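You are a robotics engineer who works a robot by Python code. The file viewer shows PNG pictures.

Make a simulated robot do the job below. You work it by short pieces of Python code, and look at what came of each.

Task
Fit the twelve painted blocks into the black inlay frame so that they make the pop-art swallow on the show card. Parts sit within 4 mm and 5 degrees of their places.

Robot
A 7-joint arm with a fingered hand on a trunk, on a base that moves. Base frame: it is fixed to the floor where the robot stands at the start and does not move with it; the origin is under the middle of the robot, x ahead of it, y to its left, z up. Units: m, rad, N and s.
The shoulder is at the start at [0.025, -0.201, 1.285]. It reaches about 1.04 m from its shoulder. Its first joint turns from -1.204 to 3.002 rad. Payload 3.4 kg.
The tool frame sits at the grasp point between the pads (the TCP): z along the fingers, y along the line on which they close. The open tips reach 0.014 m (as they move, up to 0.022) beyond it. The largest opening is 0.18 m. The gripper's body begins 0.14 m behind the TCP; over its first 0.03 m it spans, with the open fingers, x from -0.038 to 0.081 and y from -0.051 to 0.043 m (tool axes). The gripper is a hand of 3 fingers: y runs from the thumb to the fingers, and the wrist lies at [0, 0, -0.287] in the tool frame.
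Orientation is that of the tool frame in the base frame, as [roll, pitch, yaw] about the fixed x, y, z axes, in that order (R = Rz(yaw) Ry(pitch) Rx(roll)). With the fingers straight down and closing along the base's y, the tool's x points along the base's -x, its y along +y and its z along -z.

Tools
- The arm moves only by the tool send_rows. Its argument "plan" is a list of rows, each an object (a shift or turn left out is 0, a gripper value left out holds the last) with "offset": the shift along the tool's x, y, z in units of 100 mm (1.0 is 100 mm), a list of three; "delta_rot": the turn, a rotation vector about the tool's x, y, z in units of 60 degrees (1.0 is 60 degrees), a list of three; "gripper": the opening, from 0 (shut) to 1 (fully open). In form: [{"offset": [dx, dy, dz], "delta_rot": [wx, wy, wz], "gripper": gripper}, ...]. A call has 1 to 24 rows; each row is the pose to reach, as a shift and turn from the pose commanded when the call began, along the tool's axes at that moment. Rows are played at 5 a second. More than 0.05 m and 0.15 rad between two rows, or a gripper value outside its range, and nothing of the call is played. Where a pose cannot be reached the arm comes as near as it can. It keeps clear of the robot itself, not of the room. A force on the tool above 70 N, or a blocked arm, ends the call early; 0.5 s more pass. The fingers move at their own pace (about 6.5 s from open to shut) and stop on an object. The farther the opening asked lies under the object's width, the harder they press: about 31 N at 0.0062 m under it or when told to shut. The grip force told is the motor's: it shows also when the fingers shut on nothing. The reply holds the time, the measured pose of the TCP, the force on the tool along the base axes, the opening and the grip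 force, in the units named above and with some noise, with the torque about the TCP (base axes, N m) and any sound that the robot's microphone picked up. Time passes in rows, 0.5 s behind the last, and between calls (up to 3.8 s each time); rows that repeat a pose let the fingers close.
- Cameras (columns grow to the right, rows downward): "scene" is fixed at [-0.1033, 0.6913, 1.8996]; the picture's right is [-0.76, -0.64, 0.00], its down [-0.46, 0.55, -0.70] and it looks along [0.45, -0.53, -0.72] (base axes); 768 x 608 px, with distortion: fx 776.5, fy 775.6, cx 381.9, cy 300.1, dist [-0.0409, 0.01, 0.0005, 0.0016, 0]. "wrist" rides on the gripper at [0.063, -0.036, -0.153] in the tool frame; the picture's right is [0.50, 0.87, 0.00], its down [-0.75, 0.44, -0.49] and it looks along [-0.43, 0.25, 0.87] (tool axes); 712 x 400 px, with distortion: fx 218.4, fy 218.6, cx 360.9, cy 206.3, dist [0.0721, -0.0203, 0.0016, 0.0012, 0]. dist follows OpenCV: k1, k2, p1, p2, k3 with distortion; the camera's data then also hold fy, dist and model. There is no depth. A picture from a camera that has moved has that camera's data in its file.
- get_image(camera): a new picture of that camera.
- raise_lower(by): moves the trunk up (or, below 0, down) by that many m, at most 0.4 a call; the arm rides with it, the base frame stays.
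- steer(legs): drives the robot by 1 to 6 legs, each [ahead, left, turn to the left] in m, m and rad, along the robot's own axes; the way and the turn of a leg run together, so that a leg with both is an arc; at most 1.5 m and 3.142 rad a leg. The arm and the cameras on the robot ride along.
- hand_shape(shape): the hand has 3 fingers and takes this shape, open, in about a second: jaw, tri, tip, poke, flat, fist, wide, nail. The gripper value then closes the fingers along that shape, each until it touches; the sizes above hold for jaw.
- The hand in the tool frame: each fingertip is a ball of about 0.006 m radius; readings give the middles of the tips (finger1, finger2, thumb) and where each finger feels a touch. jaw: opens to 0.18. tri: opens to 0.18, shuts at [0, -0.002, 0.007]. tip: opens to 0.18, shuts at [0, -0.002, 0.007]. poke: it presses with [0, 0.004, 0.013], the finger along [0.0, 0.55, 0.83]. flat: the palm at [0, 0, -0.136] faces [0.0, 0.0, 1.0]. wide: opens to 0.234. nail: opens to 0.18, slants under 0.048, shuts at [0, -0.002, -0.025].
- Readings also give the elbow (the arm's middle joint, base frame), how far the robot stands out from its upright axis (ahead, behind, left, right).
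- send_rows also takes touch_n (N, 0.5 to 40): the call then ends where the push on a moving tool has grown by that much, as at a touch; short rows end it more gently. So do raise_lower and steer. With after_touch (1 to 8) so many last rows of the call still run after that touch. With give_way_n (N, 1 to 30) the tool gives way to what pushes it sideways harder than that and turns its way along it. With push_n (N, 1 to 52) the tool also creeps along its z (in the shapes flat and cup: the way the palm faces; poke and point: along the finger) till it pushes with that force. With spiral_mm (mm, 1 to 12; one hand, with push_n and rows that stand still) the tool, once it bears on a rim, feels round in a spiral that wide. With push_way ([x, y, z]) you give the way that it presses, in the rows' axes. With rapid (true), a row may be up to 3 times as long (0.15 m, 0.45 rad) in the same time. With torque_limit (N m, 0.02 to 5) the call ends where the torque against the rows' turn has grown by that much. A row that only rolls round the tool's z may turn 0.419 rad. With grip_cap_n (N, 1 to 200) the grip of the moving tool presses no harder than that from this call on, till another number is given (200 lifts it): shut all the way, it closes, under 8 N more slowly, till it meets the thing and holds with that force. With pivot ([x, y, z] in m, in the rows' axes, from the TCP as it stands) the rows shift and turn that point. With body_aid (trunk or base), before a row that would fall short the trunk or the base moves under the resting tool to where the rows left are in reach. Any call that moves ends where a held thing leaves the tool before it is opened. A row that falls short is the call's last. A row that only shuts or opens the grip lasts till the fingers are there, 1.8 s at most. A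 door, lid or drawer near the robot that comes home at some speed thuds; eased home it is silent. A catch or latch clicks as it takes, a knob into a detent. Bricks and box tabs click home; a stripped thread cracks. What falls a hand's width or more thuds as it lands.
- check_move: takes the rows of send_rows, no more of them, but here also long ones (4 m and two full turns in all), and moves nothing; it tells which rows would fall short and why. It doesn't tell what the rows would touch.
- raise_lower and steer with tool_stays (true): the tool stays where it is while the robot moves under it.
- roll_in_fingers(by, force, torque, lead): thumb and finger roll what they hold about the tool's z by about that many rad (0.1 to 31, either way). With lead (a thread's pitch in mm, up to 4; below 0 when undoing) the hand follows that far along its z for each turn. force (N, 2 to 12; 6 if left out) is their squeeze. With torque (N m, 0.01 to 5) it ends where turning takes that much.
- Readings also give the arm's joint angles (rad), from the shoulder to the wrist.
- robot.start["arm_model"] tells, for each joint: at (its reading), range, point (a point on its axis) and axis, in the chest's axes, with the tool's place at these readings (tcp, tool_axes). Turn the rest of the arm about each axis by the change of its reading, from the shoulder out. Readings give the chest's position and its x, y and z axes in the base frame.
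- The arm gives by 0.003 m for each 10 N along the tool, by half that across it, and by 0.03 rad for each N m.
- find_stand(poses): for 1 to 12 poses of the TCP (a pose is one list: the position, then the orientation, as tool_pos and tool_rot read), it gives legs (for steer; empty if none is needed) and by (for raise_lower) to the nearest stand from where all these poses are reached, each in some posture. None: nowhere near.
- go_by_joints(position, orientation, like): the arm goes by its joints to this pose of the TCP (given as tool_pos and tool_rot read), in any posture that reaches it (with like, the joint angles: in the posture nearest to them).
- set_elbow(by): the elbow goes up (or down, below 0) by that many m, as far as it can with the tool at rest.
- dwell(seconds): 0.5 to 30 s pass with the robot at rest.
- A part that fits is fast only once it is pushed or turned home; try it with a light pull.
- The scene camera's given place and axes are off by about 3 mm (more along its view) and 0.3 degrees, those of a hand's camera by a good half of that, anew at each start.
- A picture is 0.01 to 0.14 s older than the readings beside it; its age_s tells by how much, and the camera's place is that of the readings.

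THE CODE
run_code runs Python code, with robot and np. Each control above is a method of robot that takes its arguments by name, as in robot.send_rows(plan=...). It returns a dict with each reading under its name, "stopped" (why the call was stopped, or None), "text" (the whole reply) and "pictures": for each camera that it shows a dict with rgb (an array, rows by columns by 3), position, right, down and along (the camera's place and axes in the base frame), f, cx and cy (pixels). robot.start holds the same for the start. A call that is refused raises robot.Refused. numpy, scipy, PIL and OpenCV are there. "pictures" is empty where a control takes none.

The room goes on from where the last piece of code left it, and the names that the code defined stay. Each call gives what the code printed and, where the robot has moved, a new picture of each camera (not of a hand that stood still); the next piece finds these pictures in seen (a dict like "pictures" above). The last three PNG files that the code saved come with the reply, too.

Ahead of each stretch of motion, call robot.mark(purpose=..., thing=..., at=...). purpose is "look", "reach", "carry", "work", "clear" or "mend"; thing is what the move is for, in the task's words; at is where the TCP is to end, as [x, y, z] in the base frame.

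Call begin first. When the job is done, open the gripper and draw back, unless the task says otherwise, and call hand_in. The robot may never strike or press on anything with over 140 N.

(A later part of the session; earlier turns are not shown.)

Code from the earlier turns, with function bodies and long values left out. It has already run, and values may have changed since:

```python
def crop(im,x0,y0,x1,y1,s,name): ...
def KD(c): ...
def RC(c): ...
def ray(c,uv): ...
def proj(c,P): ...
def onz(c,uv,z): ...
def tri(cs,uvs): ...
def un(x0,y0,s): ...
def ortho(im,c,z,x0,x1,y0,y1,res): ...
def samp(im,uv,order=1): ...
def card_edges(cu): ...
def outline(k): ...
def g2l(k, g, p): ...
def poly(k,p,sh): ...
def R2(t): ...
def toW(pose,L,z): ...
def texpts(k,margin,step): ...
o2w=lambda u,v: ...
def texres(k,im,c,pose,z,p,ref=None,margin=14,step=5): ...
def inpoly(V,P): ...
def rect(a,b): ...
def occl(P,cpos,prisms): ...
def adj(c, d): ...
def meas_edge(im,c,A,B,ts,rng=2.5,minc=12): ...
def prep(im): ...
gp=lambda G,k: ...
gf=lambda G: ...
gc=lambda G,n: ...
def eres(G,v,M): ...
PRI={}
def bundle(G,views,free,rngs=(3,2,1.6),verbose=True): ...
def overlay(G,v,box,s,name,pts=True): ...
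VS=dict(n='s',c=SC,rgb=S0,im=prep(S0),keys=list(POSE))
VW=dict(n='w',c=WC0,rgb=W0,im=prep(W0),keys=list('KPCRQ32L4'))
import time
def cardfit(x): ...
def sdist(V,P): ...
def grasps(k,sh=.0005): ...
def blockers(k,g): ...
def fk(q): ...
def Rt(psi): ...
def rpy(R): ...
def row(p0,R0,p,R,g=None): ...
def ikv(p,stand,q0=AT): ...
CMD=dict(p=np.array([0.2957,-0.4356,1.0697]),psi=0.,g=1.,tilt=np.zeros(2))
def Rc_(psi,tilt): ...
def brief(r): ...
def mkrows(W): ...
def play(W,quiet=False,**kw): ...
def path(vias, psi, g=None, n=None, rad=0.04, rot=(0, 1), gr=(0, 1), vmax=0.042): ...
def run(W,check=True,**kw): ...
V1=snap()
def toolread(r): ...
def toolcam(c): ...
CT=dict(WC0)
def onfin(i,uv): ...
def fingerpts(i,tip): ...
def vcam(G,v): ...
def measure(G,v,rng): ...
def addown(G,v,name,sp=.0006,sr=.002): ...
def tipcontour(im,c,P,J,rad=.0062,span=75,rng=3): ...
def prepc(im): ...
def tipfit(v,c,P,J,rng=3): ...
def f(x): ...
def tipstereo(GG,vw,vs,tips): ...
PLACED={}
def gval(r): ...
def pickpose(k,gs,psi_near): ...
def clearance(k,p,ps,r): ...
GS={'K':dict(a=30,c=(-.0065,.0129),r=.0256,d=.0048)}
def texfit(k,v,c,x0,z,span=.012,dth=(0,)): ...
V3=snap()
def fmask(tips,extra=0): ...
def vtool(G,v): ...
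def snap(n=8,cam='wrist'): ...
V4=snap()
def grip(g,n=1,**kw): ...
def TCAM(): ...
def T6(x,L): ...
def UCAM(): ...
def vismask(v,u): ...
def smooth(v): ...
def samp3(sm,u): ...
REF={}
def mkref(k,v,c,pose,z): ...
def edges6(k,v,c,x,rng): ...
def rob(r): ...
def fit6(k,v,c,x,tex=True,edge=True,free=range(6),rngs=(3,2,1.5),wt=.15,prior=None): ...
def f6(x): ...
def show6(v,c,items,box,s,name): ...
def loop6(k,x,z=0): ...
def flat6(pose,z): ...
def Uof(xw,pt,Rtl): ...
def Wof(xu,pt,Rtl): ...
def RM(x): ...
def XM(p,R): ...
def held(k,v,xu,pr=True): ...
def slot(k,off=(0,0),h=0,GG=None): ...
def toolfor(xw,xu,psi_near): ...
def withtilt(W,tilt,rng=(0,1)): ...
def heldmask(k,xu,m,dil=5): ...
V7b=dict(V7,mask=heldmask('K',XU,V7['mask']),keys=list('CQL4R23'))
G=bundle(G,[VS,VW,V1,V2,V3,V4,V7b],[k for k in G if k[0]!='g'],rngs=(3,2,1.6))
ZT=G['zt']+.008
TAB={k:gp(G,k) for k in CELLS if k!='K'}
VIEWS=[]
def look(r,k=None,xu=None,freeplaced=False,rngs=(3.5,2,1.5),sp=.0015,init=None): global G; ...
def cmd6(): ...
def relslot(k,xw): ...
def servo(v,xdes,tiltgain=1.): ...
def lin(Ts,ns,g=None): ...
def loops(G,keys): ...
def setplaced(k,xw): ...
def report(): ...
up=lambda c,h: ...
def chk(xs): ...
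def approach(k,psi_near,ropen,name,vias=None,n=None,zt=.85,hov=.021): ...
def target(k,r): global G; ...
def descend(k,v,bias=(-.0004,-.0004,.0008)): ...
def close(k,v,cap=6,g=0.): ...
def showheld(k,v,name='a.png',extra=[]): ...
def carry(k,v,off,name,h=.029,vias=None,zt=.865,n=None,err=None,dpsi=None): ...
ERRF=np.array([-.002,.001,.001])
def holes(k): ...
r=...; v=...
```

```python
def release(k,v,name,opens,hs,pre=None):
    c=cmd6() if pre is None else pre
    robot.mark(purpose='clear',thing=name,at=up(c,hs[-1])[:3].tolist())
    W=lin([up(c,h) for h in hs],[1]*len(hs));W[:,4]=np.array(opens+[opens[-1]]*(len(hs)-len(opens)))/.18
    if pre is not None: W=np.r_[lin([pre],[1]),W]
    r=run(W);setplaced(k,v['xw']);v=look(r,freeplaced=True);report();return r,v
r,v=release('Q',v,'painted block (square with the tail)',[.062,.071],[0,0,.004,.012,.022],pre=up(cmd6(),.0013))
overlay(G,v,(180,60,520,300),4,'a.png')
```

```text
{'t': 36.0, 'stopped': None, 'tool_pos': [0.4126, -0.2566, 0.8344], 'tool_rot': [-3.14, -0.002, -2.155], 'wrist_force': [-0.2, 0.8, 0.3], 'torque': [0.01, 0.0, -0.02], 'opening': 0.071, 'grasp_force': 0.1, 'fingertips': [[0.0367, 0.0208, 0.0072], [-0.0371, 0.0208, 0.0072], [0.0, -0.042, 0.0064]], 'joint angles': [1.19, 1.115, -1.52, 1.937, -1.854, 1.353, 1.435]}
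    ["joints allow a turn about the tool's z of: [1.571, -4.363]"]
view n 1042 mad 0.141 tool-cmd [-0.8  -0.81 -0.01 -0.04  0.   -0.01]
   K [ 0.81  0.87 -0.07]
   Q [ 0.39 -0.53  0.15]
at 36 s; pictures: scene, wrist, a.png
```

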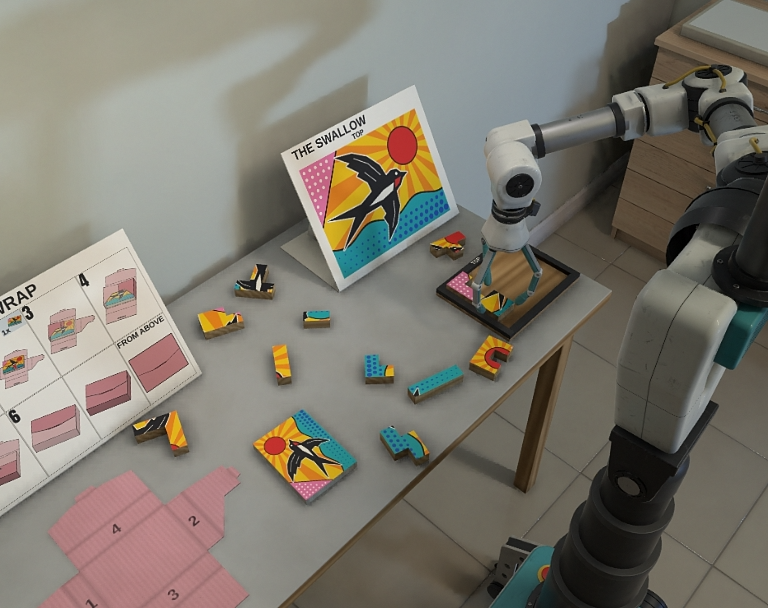

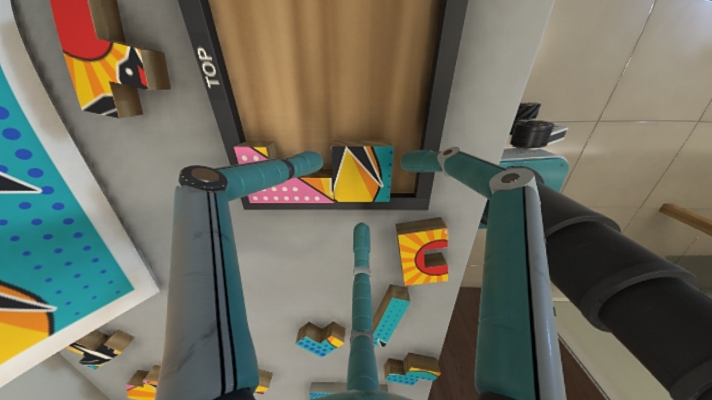

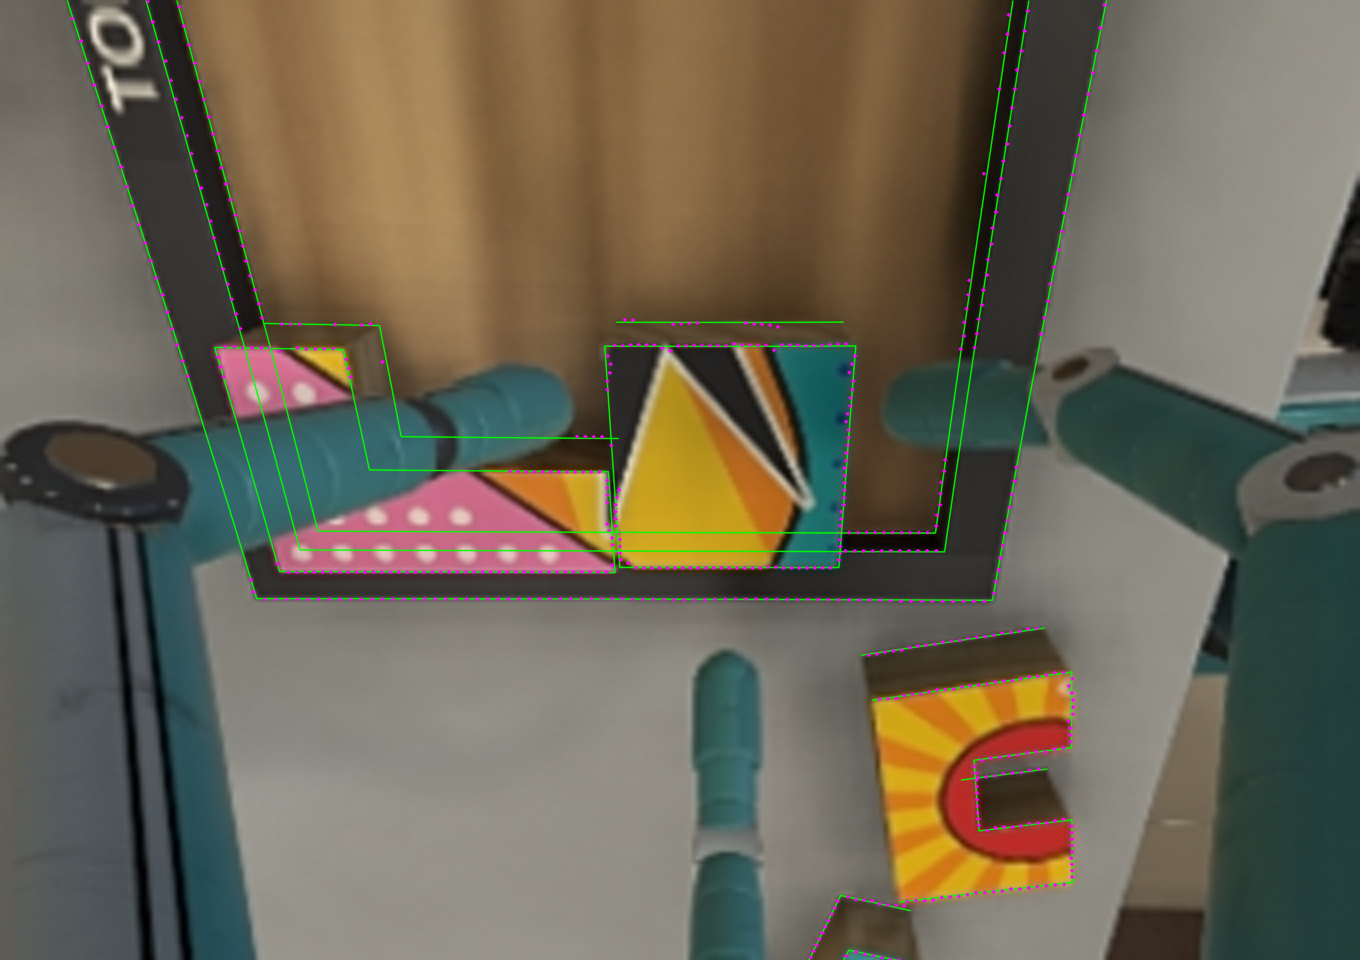

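```python
def refit_placed(v,keys=None,upd=True,minfrac=.3):
    c=vcam(G,v)
    for k in (keys or list(PLACED)):
        x0=flat6(gp(G,k),ZT);fr=vismask(v,proj(c,T6(x0,REF[k][0]))).mean()
        if fr<minfrac: print('  ',k,'hidden',round(fr,2));continue
        x,inf=fit6(k,v,c,x0,edge=False,free=[0,1,5],rngs=(2,2),wt=.6,prior=(x0,np.array([.001,.001,1,1,1,.015])))
        print('  ',k,f6(relslot(k,x))[[0,1,5]],'sd',inf['sd'][[0,1,5]],'t',inf['t'],'vis',round(fr,2))
        if upd:
            for i,j in enumerate((0,1,5)): G[k+'_%d'%i]=x[j]
refit_placed(v)
GS['L']=dict(a=45,c=(-.0058,-.0058),r=.0222,d=.0037)
NL='painted block (dotted sea corner)'
r=approach('L',0,.030,NL)
v=target('L',r)
r=descend('L',v,bias=(0,0,.0008));v=target('L',r)
crop(v['rgb'],260,110,460,270,6,'a.png')
```

```text
K [ 0.9   0.88 -0.06] sd [0.02 0.02 0.04] t 3.68 vis 0.54
   Q [ 0.57 -0.71 -0.21] sd [0.01 0.01 0.03] t 3.9 vis 1.0
[0.4897 0.0163 0.8053] -2.5415843540818384 {'L': array([6.5, 6.5, 4.5]), 'F': array([246.4, 247.2, 201.8])}
{'t': 38.8, 'stopped': None, 'tool_pos': [0.4871, 0.0166, 0.8257], 'tool_rot': [-3.14, -0.002, 3.1], 'wrist_force': [0.2, 0.1, 0.5], 'torque': [0.02, -0.02, -0.03], 'opening': 0.0483, 'grasp_force': 0.1, 'fingertips': [[0.0263, 0.0129, 0.007], [-0.0262, 0.0146, 0.0066], [0.0005, -0.0294, 0.0069]], 'joint angles': [1.187, 0.384, -1.449, 1.525, -1.941, 1.524, 2.74]}
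    ["joints allow a turn about the tool's z of: [0.524, -5.76]"]
view n 571 mad 0.112 tool-cmd [-3.07  0.63  0.51 -0.04  0.29  0.16]
piece moved [ 0.05 -0.02  0.    0.    0.    0.17] {'ne': 103, 'e': 0.1, 't': 0, 'sd': array([0.09, 0.1 , 0.  , 0.  , 0.  , 0.26])}
tool-goal [-3.1   0.65 21.51 -0.04  0.29 -0.02]
{'t': 40.5, 'stopped': None, 'tool_pos': [0.49, 0.0165, 0.8037], 'tool_rot': [3.141, -0.003, 3.099], 'wrist_force': [0.9, -0.6, -0.9], 'torque': [-0.02, 0.01, 0.0], 'opening': 0.0483, 'grasp_force': 0.1, 'fingertips': [[0.0263, 0.0129, 0.007], [-0.0262, 0.0146, 0.0066], [0.0005, -0.0294, 0.0069]], 'joint angles': [1.161, 0.377, -1.461, 1.489, -1.965, 1.489, 2.721]}
    ["joints allow a turn about the tool's z of: [0.349, -5.76]"]
view n 529 mad 0.115 tool-cmd [-3.07  0.71  0.28  0.01  0.2   0.  ]
piece moved [ 0.04 -0.07  0.    0.    0.   -0.01] {'ne': 110, 'e': 0.088, 't': 0, 'sd': array([0.08, 0.08, 0.  , 0.  , 0.  , 0.22])}
tool-goal [-0.04  0.16 -1.02  0.01  0.2  -0.14]
at 40 s; pictures: scene, wrist, a.png
```

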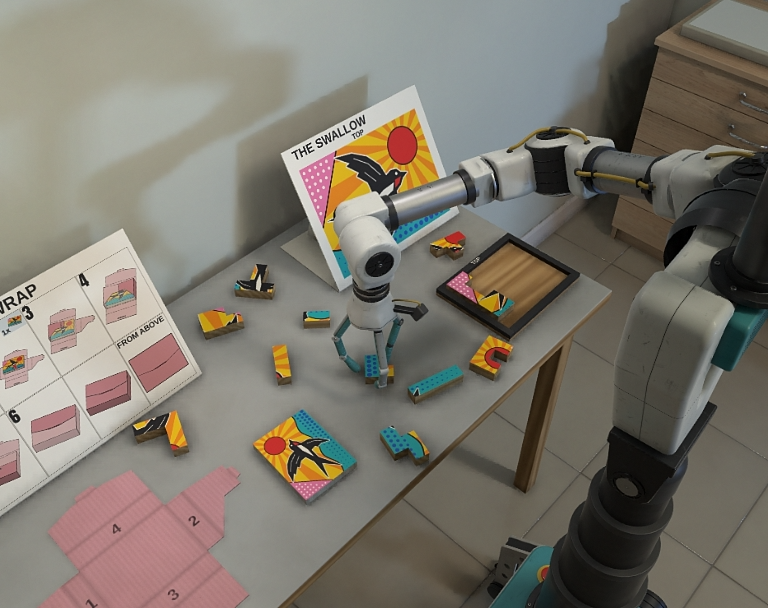

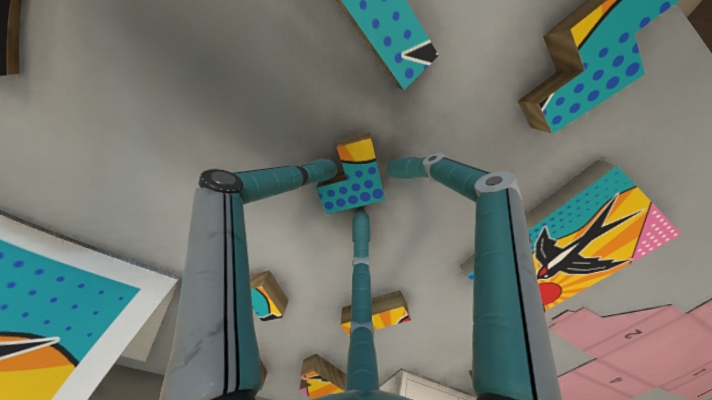

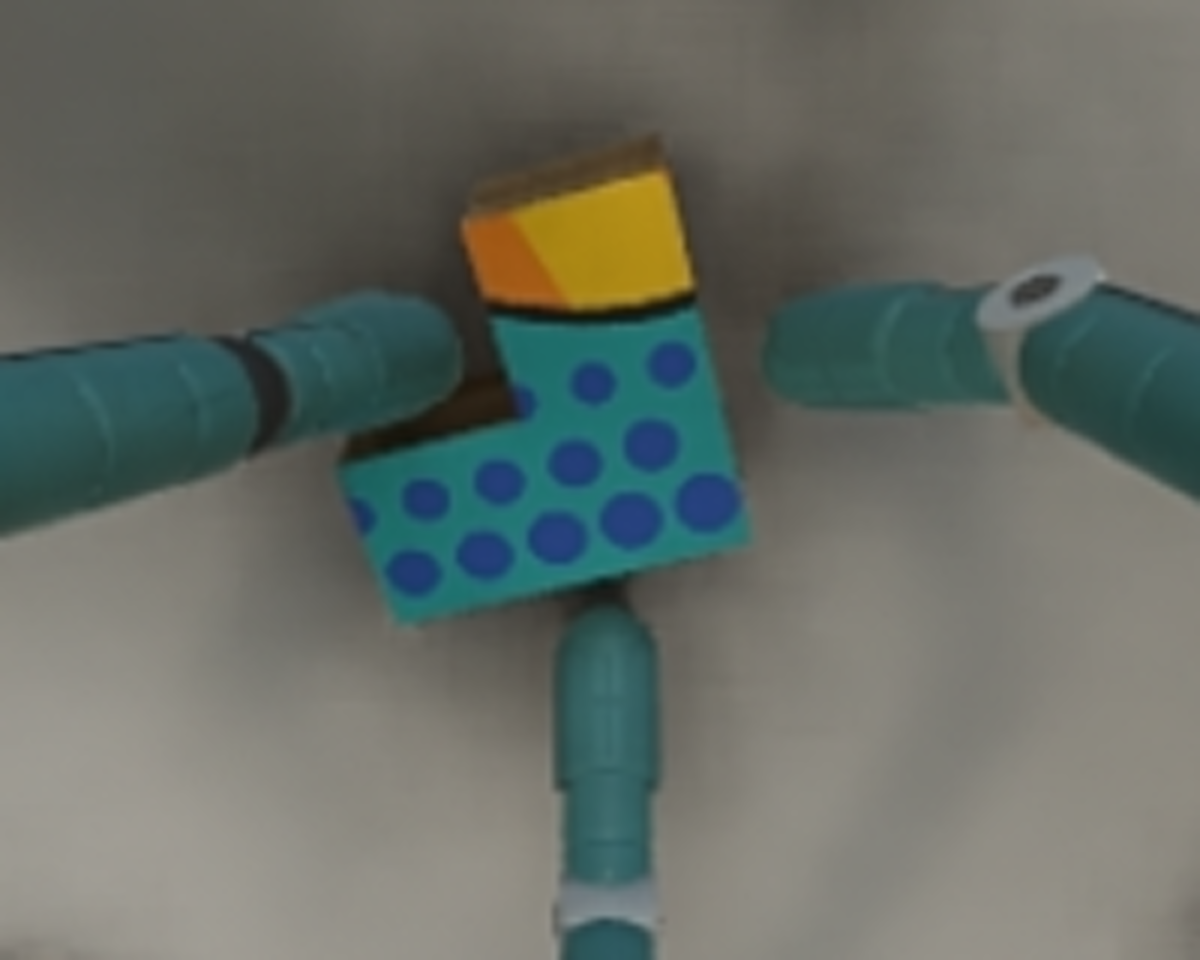

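```python
r,v=close('L',v)
def goodgrip(r,v): return r['grasp_force']>4 and '-]' not in str([l for l in r['text'].split('\n') if l.startswith('touch')]) and np.abs(v['xu'][3:5]).max()<.07
if goodgrip(r,v):
    r,v=carry('L',v,(3,3),NL,h=.02,err=np.array([0,0,.0005]))
showheld('L',v)
```

```text
{'t': 42.1, 'stopped': None, 'tool_pos': [0.4916, 0.0158, 0.8054], 'tool_rot': [3.141, -0.003, 3.099], 'wrist_force': [-0.3, 0.5, -0.3], 'torque': [-0.01, 0.01, 0.04], 'opening': 0.0311, 'grasp_force': 6.1, 'fingertips': [[0.018, 0.01, 0.0068], [-0.0171, 0.0099, 0.0075], [-0.0004, -0.0201, 0.0063]], 'joint angles': [1.161, 0.377, -1.459, 1.489, -1.963, 1.491, 2.719]}
    ['touch: [[0.0156, 0.0069, 0.0068], [-0.0138, 0.007, 0.0067], [-0.0002, -0.0173, 0.0067]]', "joints allow a turn about the tool's z of: [0.349, -5.76]"]
held tex [   1.3    -8.09   -3.09   -0.56   -0.37 -133.28] 1.42 | both [   1.31   -8.08   -3.11   -0.45   -0.4  -133.26] {'ne': 66, 'e': 0.159, 't': 1.42, 'sd': array([0.13, 0.07, 0.35, 0.32, 0.34, 0.09])}
view n 425 mad 0.112 tool-cmd [-2.3   0.46  0.04  0.05  0.2  -0.16]
piece rel slot (up,left,h,tilt,yaw) [  93.84  431.28   -7.69   -0.41   -0.21 -132.31]
{'t': 46.9, 'stopped': None, 'tool_pos': [0.3688, -0.4187, 0.8325], 'tool_rot': [3.135, -0.009, -0.877], 'wrist_force': [-0.4, 0.0, 0.0], 'torque': [0.01, -0.03, -0.02], 'opening': 0.0302, 'grasp_force': 6.4, 'fingertips': [[0.018, 0.01, 0.0068], [-0.0181, 0.0091, 0.0075], [0.0006, -0.0211, 0.0071]], 'joint angles': [1.138, 1.485, -1.529, 1.895, -1.763, 1.204, -0.246]}
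    ['touch: [[0.0147, 0.0073, 0.0069], [-0.0155, 0.0062, 0.0069], [0.0002, -0.0177, 0.0069]]', "joints allow a turn about the tool's z of: [3.142, -2.618]"]
held tex [   1.68   -8.86   -4.03    0.53   -0.34 -134.11] 2.49 | both [   1.67   -8.87   -3.96    0.63   -0.36 -134.09] {'ne': 73, 'e': 0.191, 't': 2.49, 'sd': array([0.13, 0.07, 0.35, 0.32, 0.35, 0.09])}
view n 661 mad 0.152 tool-cmd [ 0.84  0.05 -0.26 -0.14 -0.25 -0.04]
piece rel slot (up,left,h,tilt,yaw) [ 4.19  3.88 18.39 -0.9   0.51 -0.86]
at 47 s; pictures: scene, wrist, a.png
```

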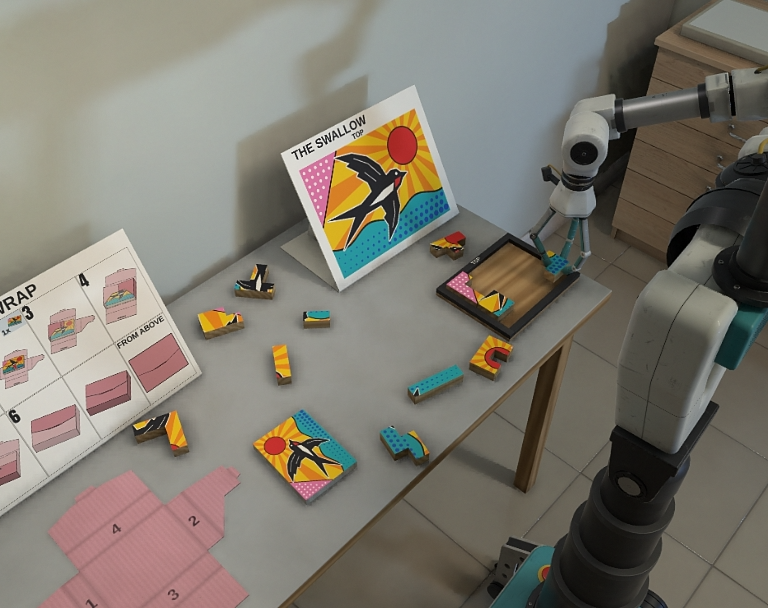

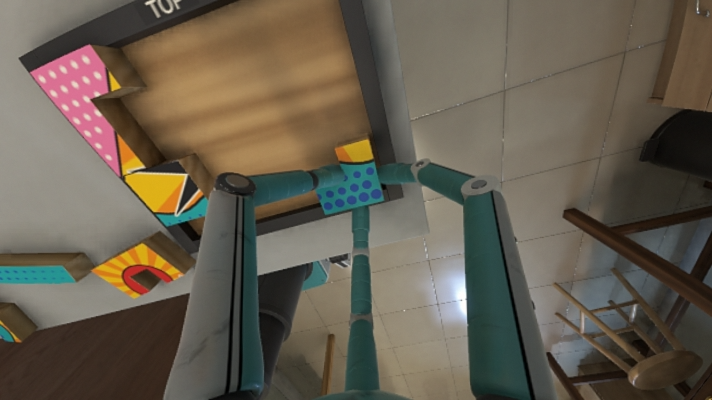

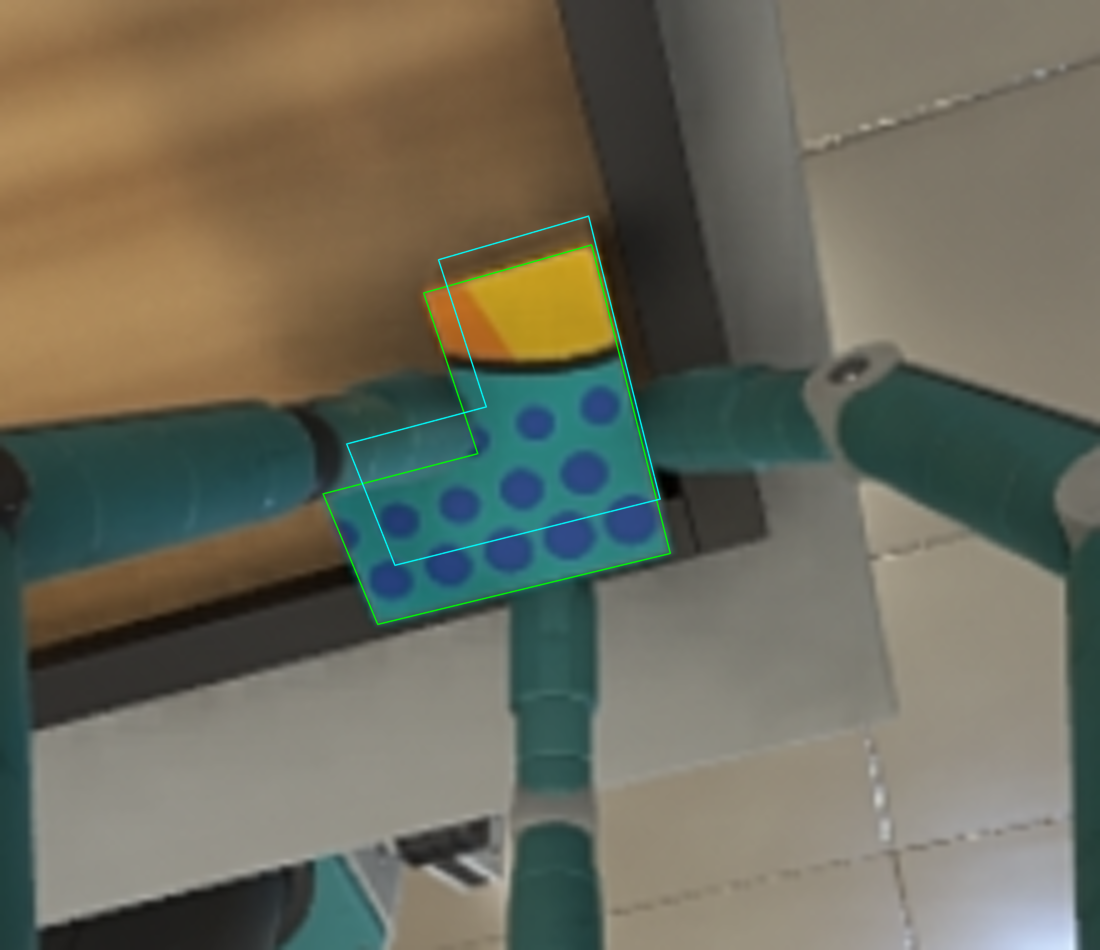

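```python
r=run(lin([servo(v,slot('L',(2,2),.012),.6),servo(v,slot('L',(1.8,1.8),.002),.6)],[2,3]),touch_n=4)
v=look(r,'L',v['xu'])
if not r['stopped']:
    r=run(lin([servo(v,slot('L',(-1.1,-1.1),.0008),.6),servo(v,slot('L',(-1.5,-1.5),-.0004),.6)],[2,1]))
    v=look(r,'L',v['xu'])
showheld('L',v)
```

```text
{'t': 48.6, 'stopped': None, 'tool_pos': [0.3664, -0.4215, 0.8153], 'tool_rot': [-3.14, -0.006, -0.862], 'wrist_force': [-1.0, 0.7, -0.3], 'torque': [0.04, -0.02, 0.01], 'opening': 0.0306, 'grasp_force': 6.4, 'fingertips': [[0.018, 0.01, 0.0068], [-0.0165, 0.009, 0.0073], [0.0006, -0.0211, 0.0071]], 'joint angles': [1.11, 1.484, -1.543, 1.878, -1.77, 1.155, -0.271]}
    ['touch: [[0.0149, 0.0072, 0.0066], [-0.0138, 0.007, 0.007], [0.0006, -0.0176, 0.006]]', "joints allow a turn about the tool's z of: [3.142, -2.618]"]
held tex [   1.51   -8.88   -3.67    0.35   -0.43 -133.61] 2.64 | both [   1.52   -8.87   -3.7     0.48   -0.52 -133.6 ] {'ne': 70, 'e': 0.161, 't': 2.64, 'sd': array([0.12, 0.06, 0.32, 0.3 , 0.32, 0.09])}
view n 646 mad 0.199 tool-cmd [ 0.7  -0.26  0.84 -0.23 -0.07 -0.04]
piece rel slot (up,left,h,tilt,yaw) [ 1.76  1.36  3.33 -0.24  0.38  0.48]
{'t': 49.5, 'stopped': None, 'tool_pos': [0.3631, -0.4239, 0.8129], 'tool_rot': [-3.141, -0.006, -0.87], 'wrist_force': [0.2, 1.0, 0.3], 'torque': [0.0, -0.03, 0.0], 'opening': 0.0304, 'grasp_force': 6.4, 'fingertips': [[0.0178, 0.0088, 0.0067], [-0.0165, 0.009, 0.0073], [0.0006, -0.0211, 0.0071]], 'joint angles': [1.103, 1.489, -1.545, 1.878, -1.768, 1.147, -0.269]}
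    ['touch: [[0.015, 0.0058, 0.0068], [-0.0146, 0.0054, 0.0079], [-0.0003, -0.0179, 0.0069]]', "joints allow a turn about the tool's z of: [3.142, -2.618]"]
held tex [   1.58   -8.97   -3.7     0.19   -0.71 -133.63] 2.6 | both [   1.57   -8.98   -3.66    0.27   -0.76 -133.63] {'ne': 77, 'e': 0.143, 't': 2.6, 'sd': array([0.1 , 0.05, 0.28, 0.29, 0.29, 0.09])}
view n 602 mad 0.186 tool-cmd [ 1.31  0.54  1.85 -0.25  0.17 -0.02]
piece rel slot (up,left,h,tilt,yaw) [-0.9  -0.55  0.62  0.19  0.4  -0.  ]
at 49 s; pictures: scene, wrist, a.png
```

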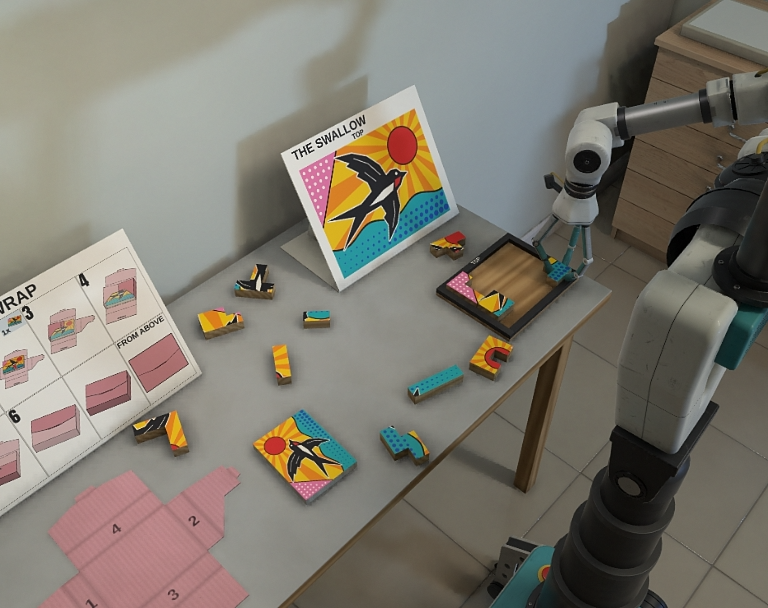

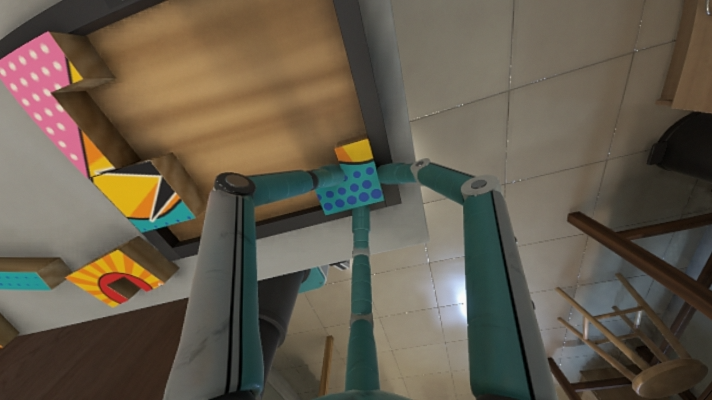

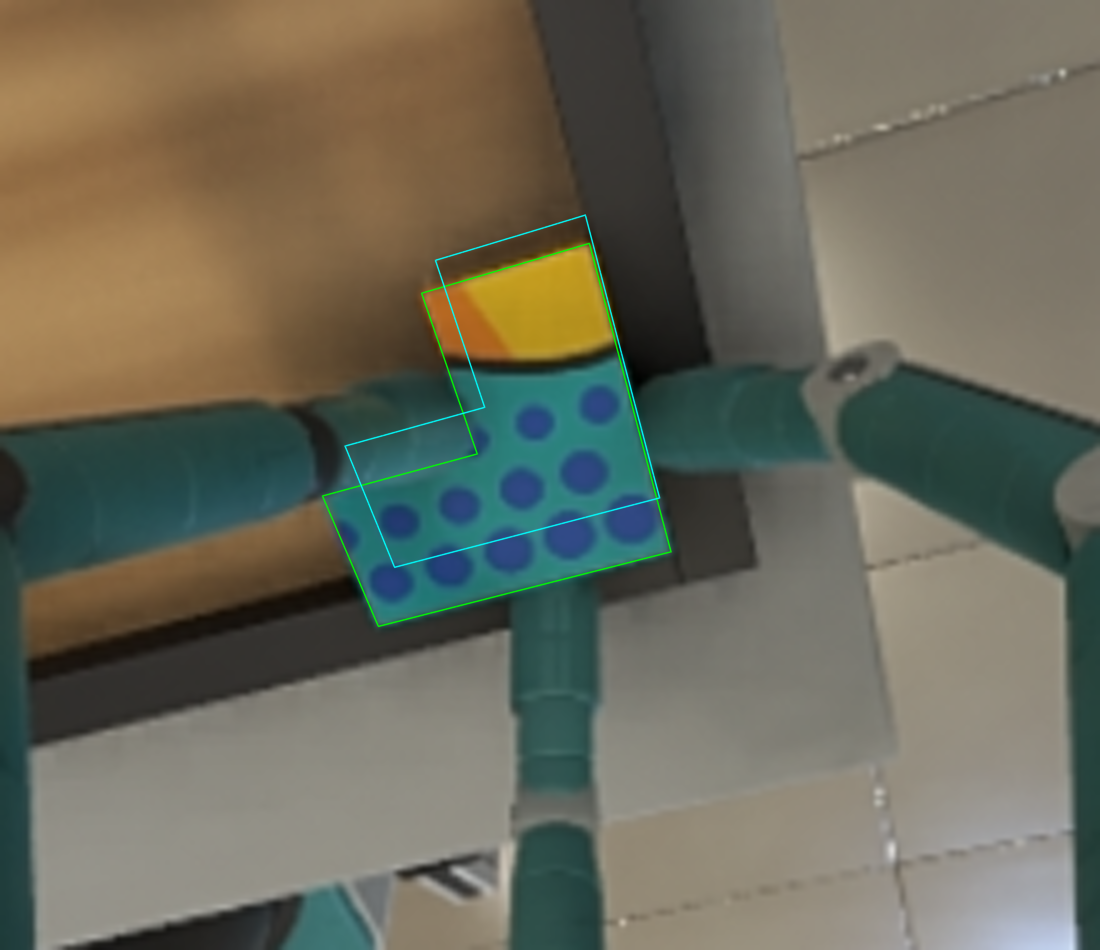

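```python
def release(k,v,name,opens,hs,pre=None):
    c=cmd6() if pre is None else pre
    if pre is not None: W0=lin([pre],[1])
    robot.mark(purpose='clear',thing=name,at=up(c,hs[-1])[:3].tolist())
    W=lin([up(c,h) for h in hs],[1]*len(hs));W[:,4]=np.array(opens+[opens[-1]]*(len(hs)-len(opens)))/.18
    if pre is not None: W=np.r_[W0,W]
    r=run(W);setplaced(k,v['xw']);v=look(r,freeplaced=True);refit_placed(v);return r,v
r,v=release('L',v,NL,[.034,.044],[0,0,.004,.012,.022],pre=cmd6()+[-.0002,-.0004,-.001,0,0,0])
# recalibrate with all views so far
MT=np.array([.0633,-.0358,-.1525]);CT['position']=MT
cal=[VS,VW,V1,V3,V4,V7b]+[dict(w_,keys=[k for k in w_['keys'] if k in TAB]) for w_ in VIEWS]
print(len(VIEWS),[ (''.join(w_['keys']),'xu' in w_) for w_ in VIEWS])
overlay(G,v,(0,0,460,340),3.5,'a.png')
```

```text
{'t': 51.8, 'stopped': None, 'tool_pos': [0.3628, -0.4256, 0.8331], 'tool_rot': [-3.141, -0.006, -0.872], 'wrist_force': [-0.9, -0.1, 0.2], 'torque': [0.03, 0.06, 0.05], 'opening': 0.0448, 'grasp_force': 0.0, 'fingertips': [[0.025, 0.014, 0.0069], [-0.0256, 0.0142, 0.0069], [0.0003, -0.0284, 0.0064]], 'joint angles': [1.119, 1.511, -1.517, 1.901, -1.751, 1.187, -0.276]}
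    ["joints allow a turn about the tool's z of: [3.316, -2.618]"]
view n 737 mad 0.134 tool-cmd [ 0.98 -0.38 -0.03 -0.24  0.02 -0.07]
   K [ 0.56  1.28 -0.01] sd [0.01 0.01 0.02] t 3.43 vis 1.0
   Q [ 0.37 -0.4  -0.2 ] sd [0.01 0.01 0.02] t 3.65 vis 0.9
   L [-0.63 -0.5   0.05] sd [0.01 0.02 0.06] t 2.32 vis 0.96
18 [('PVCRTQ32SL4', True), ('PVCRTQ32SL4', True), ('PVCRTQ32SL4', True), ('PVCRTQ32SL4K', False), ('PVCRTQ32SL4K', False), ('PVCRTQ32SL4K', False), ('PVCRTQ32SL4K', True), ('PVCRTQ32SL4K', True), ('PVCRTQ32SL4K', True), ('PVCRTQ32SL4K', True), ('PVCRT32SL4KQ', False), ('PVCRT32SL4KQ', False), ('PVCRT32SL4KQ', False), ('PVCRT32SL4KQ', True), ('PVCRT32SL4KQ', True), ('PVCRT32SL4KQ', True), ('PVCRT32SL4KQ', True), ('PVCRT32S4KQL', False)]
at 52 s; pictures: scene, wrist, a.png
```

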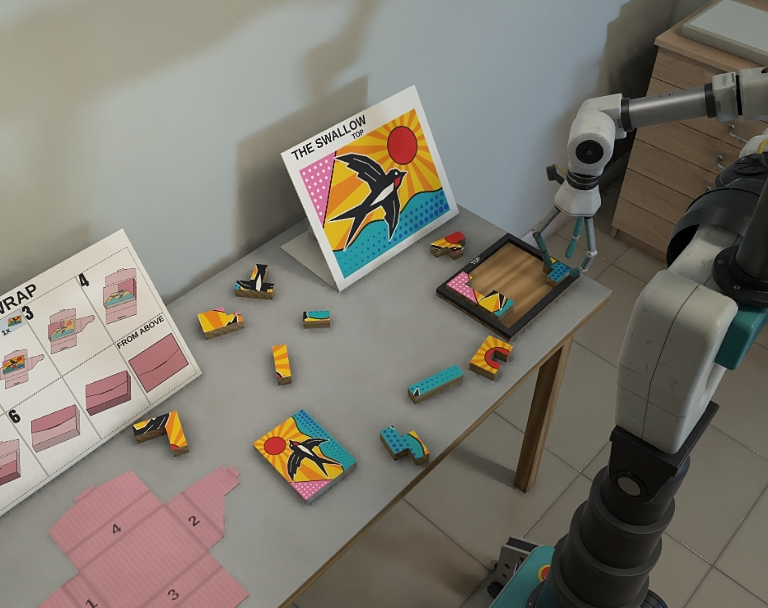

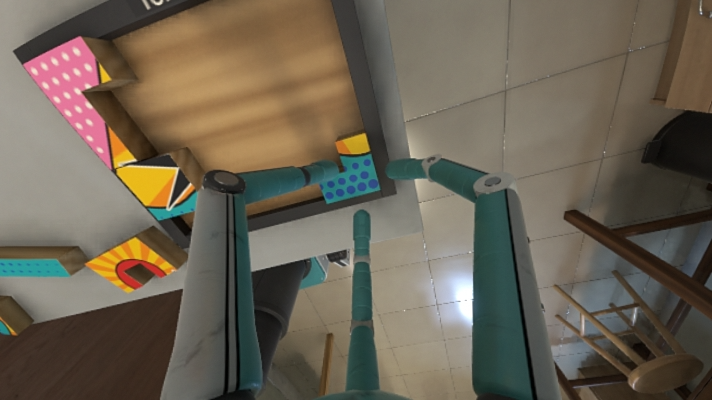

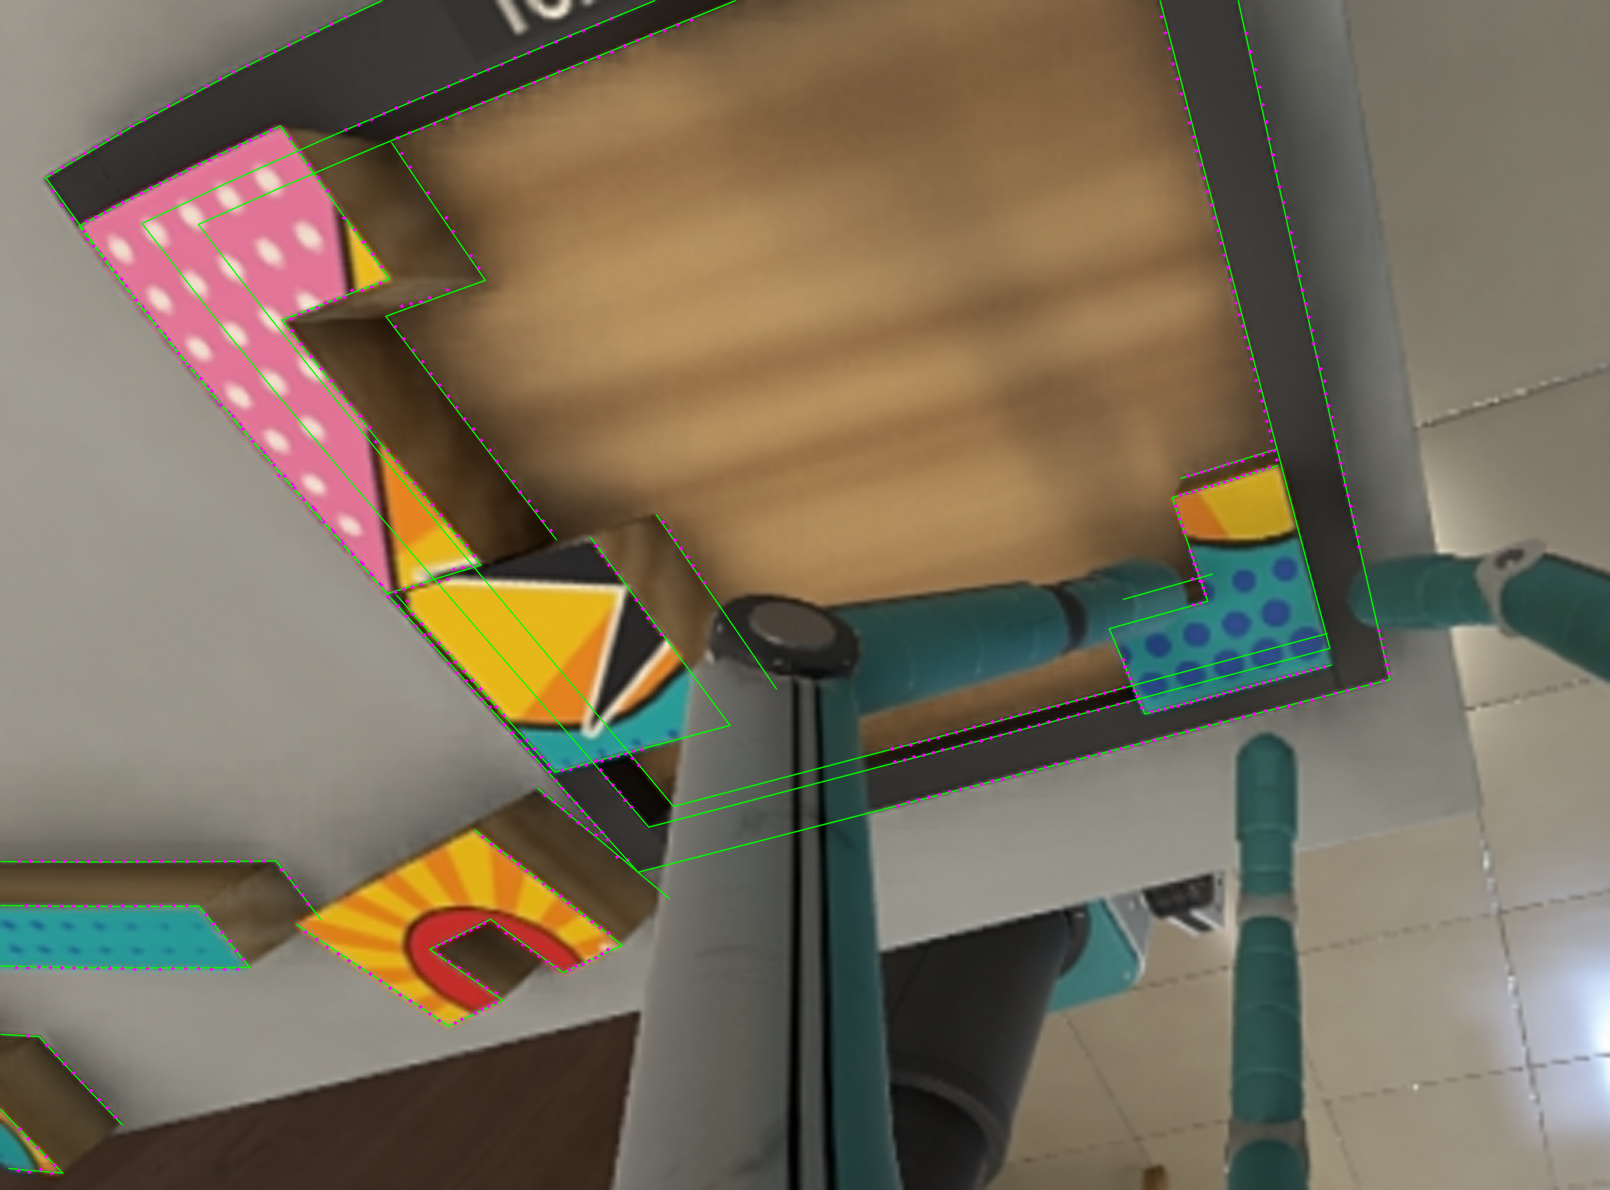

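```python
G['dz']=.008;PRI['dz']=(.008,.0005)
def loops(G,keys):
    L={}
    for k in keys:
        V=poly(k,G['p'],G['sh']);dz=G['dz'] if k in PLACED else 0; L[k,'t']=toW(gp(G,k),V,G['zt']+dz); L[k,'b']=toW(gp(G,k),V,G['z0']+dz)
    f=gf(G); I=rect(G['ia'],G['ib']); O=rect(G['ia']+G['rw'],G['ib']+G['rw'])
    L['F','it']=toW(f,I,G['zr']);L['F','ib']=toW(f,I,G['zf']);L['F','ot']=toW(f,O,G['zr']);L['F','ob']=toW(f,O,G['zf'])
    return L
tb=lambda w_,add='':dict(w_,keys=[k for k in w_['keys'] if k in TAB]+list(add))
cal=[tb(VS),tb(VW),tb(V1),tb(V3),tb(VIEWS[1]),tb(VIEWS[3],'K'),tb(VIEWS[4],'K'),tb(VIEWS[10],'KQ'),tb(VIEWS[11]),tb(VIEWS[15],'KQ'),tb(VIEWS[17],'KQL')]
for j in PLACED:
    for i in range(3): PRI.pop(j+'_%d'%i,None)
glob_=['p','sh','zt','z0','zr','zf','dz','fx','fy','fth','ia','ib','rw']+[n+s for n in 'sw' for s in['0','1','2','3','4','5','f','a','cx','cy','k1','k2']]
t=time.time();G=bundle(G,cal,glob_+[k for k in G if '_' in k]+[w_['own']+str(i) for w_ in cal if w_.get('own') for i in range(6)],rngs=(1.6,1.5),verbose=False);print(time.time()-t)
print({k:round(float(G[k])*1000,2) for k in glob_});ZT=G['zt']+G['dz'];TAB={k:gp(G,k) for k in TAB};report()
print([np.median(np.abs(eres(G,w_,measure(G,w_,1.5)))).round(3).item() for w_ in cal])
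refit_placed(VIEWS[10],'KQ',False);refit_placed(VIEWS[17],'KQL',False)
```

```text
28.916450262069702
{'p': 25.99, 'sh': 0.32, 'zt': 801.68, 'z0': 780.15, 'zr': 798.6, 'zf': 788.22, 'dz': 8.17, 'fx': 432.65, 'fy': -338.39, 'fth': -60.9, 'ia': 78.44, 'ib': 104.37, 'rw': 13.83, 's0': -0.65, 's1': 0.03, 's2': 4.99, 's3': 0.91, 's4': -0.8, 's5': 1.48, 'sf': 3.97, 'sa': 0.06, 'scx': 1.5, 'scy': -0.55, 'sk1': -0.04, 'sk2': 0.0, 'w0': -1.1, 'w1': 0.07, 'w2': -3.64, 'w3': 1.59, 'w4': 2.71, 'w5': -2.9, 'wf': -0.36, 'wa': -0.49, 'wcx': -1.53, 'wcy': -1.66, 'wk1': 0.64, 'wk2': -0.24}
   K [ 0.6   0.71 -0.02]
   Q [ 0.4  -0.79  0.17]
   L [-0.61 -0.67 -0.02]
[0.087, 0.126, 0.123, 0.121, 0.117, 0.108, 0.151, 0.137, 0.106, 0.162, 0.138]
   K [ 0.85  0.73 -0.05] sd [0.02 0.02 0.04] t 3.69 vis 0.54
   Q [ 0.56 -0.86 -0.2 ] sd [0.01 0.01 0.03] t 3.9 vis 1.0
   K [ 0.59  1.   -0.02] sd [0.01 0.01 0.02] t 3.45 vis 1.0
   Q [ 0.42 -0.68 -0.21] sd [0.01 0.01 0.02] t 3.69 vis 0.9
   L [-0.59 -0.63  0.03] sd [0.01 0.02 0.06] t 2.35 vis 0.96
at 52 s; pictures: none, as the robot has not moved
```

```python
def pickpose(k,gs,psi_near):
    ps=TAB[k][2]+np.radians(gs['a']+90);ps+=np.round((np.radians(psi_near)-ps)/(2*np.pi/3))*2*np.pi/3
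    return toW(TAB[k],np.array(gs['c']),G['zt']-gs['d']+.007),ps
GS['4']=dict(a=0,c=(-.0064,-.0115),r=.0256,d=.005)
N4='painted block (long teal bar)'
r=approach('4',250,.033,N4)
v=target('4',r)
r=descend('4',v,bias=(0,0,.0006));v=target('4',r)
crop(v['rgb'],260,110,460,270,6,'a.png')
```

```text
[ 0.3983 -0.0283  0.8037] 250.56122734522145 {'4': array([3.3, 3.3, 7. ]), 'F': array([204.8, 149.9, 191. ])}
{'t': 55.4, 'stopped': None, 'tool_pos': [0.3986, -0.0274, 0.8259], 'tool_rot': [-3.14, 0.003, 1.23], 'wrist_force': [-0.4, 0.6, 0.0], 'torque': [0.01, 0.0, -0.02], 'opening': 0.0518, 'grasp_force': 0.1, 'fingertips': [[0.0282, 0.0163, 0.0073], [-0.0271, 0.0155, 0.0071], [-0.0005, -0.0318, 0.0074]], 'joint angles': [1.297, 0.541, -1.67, 1.857, -1.887, 1.414, -1.445]}
    ["joints allow a turn about the tool's z of: [4.887, -1.571]"]
view n 816 mad 0.154 tool-cmd [-0.06  0.11  1.04 -0.21  0.04 -0.2 ]
piece moved [ 0.02 -0.06  0.    0.    0.   -0.01] {'ne': 141, 'e': 0.083, 't': 0, 'sd': array([0.07, 0.1 , 0.  , 0.  , 0.  , 0.12])}
tool-goal [-0.08  0.17 22.04 -0.21  0.04 -0.18]
{'t': 56.8, 'stopped': None, 'tool_pos': [0.3966, -0.0275, 0.8025], 'tool_rot': [-3.14, 0.002, 1.23], 'wrist_force': [0.3, -0.2, -0.5], 'torque': [0.0, -0.03, 0.04], 'opening': 0.0518, 'grasp_force': 0.1, 'fingertips': [[0.0282, 0.0163, 0.0073], [-0.0271, 0.0155, 0.0071], [-0.0005, -0.0318, 0.0074]], 'joint angles': [1.265, 0.532, -1.689, 1.831, -1.92, 1.384, -1.45]}
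    ["joints allow a turn about the tool's z of: [4.887, -1.571]"]
view n 697 mad 0.162 tool-cmd [-1.84  0.58  1.31 -0.18  0.06 -0.33]
piece moved [0.05 0.01 0.   0.   0.   0.09] {'ne': 197, 'e': 0.151, 't': 0, 'sd': array([0.06, 0.09, 0.  , 0.  , 0.  , 0.1 ])}
tool-goal [-1.81  0.46 -0.33 -0.18  0.06 -0.22]
at 57 s; pictures: scene, wrist, a.png
```

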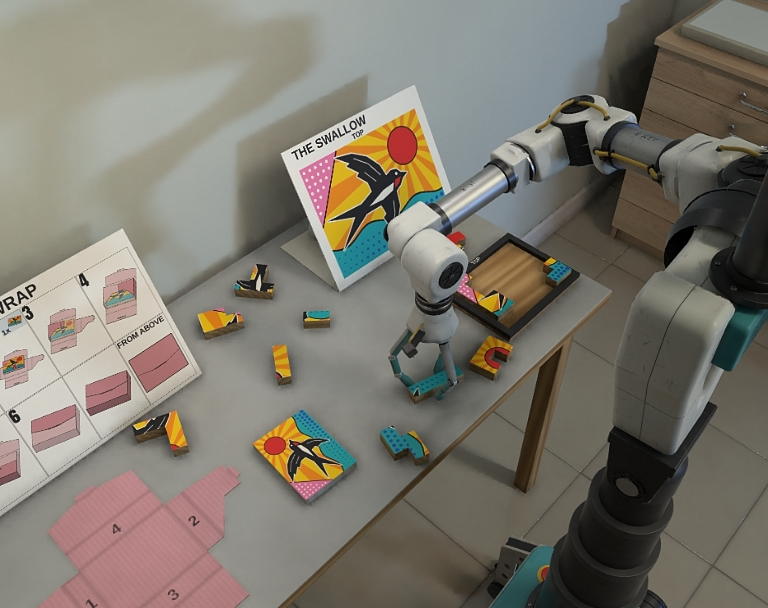

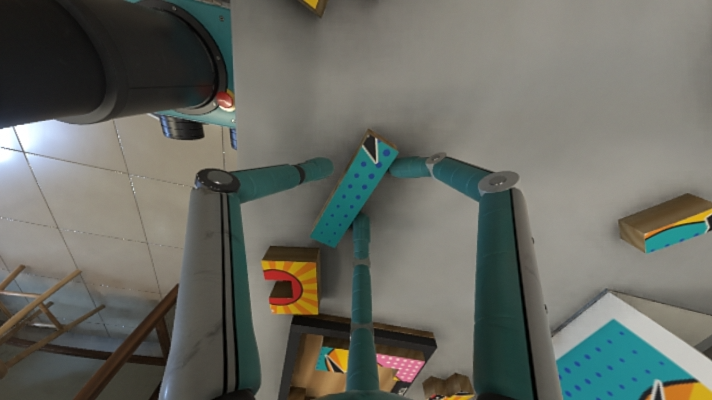

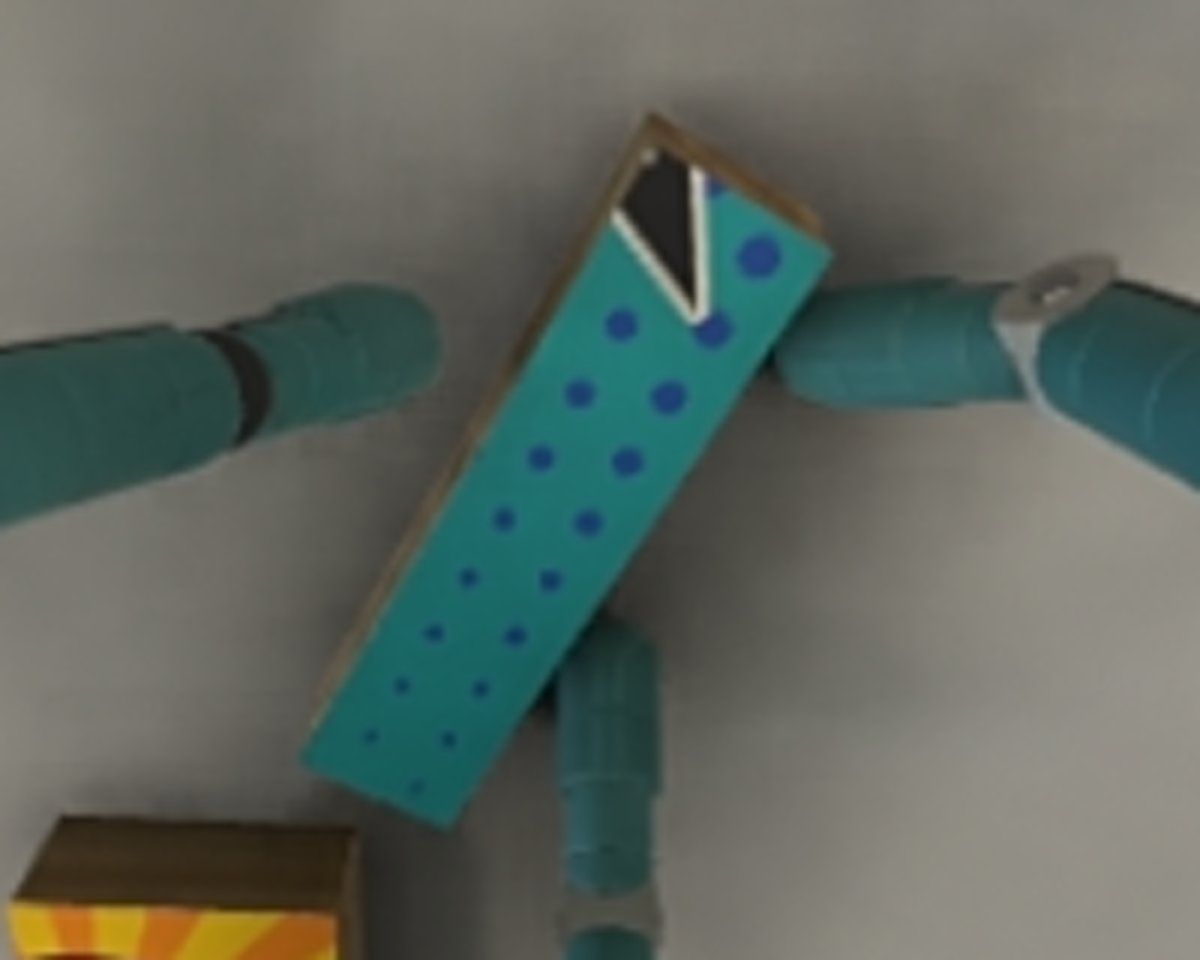

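```python
r,v=close('4',v,7)
showheld('4',v);print(f6(v['xw']-flat6(TAB['4'],G['zt'])))
```

```text
{'t': 59.2, 'stopped': None, 'tool_pos': [0.4004, -0.0284, 0.8027], 'tool_rot': [-3.139, 0.004, 1.239], 'wrist_force': [0.3, -0.3, -0.7], 'torque': [-0.02, 0.02, -0.01], 'opening': 0.0301, 'grasp_force': 6.7, 'fingertips': [[0.0074, 0.0088, 0.0047], [-0.0105, 0.009, 0.0062], [0.0004, -0.0246, 0.0069]], 'joint angles': [1.267, 0.534, -1.689, 1.826, -1.916, 1.381, -1.468]}
    ['touch: [[0.0077, 0.004, 0.005], [-0.0115, 0.0034, 0.0056], [0.0008, -0.0212, 0.0071]]', "joints allow a turn about the tool's z of: [4.887, -1.571]"]
held tex [ 11.85  -7.87  -1.46   0.65  -0.   -90.1 ] 1.49 | both [ 11.77  -7.92  -1.23   0.81   0.17 -90.08] {'ne': 112, 'e': 0.191, 't': 1.49, 'sd': array([0.1 , 0.06, 0.25, 0.56, 0.2 , 0.05])}
view n 553 mad 0.169 tool-cmd [-1.29  0.15  0.68 -0.13  0.13 -0.07]
piece rel slot (up,left,h,tilt,yaw) [  1.66 245.75  -7.98  -0.2   -0.7  164.3 ]
[-0.94 -0.23  0.19 -0.24 -0.68  0.18]
at 59 s; pictures: scene, wrist, a.png
```

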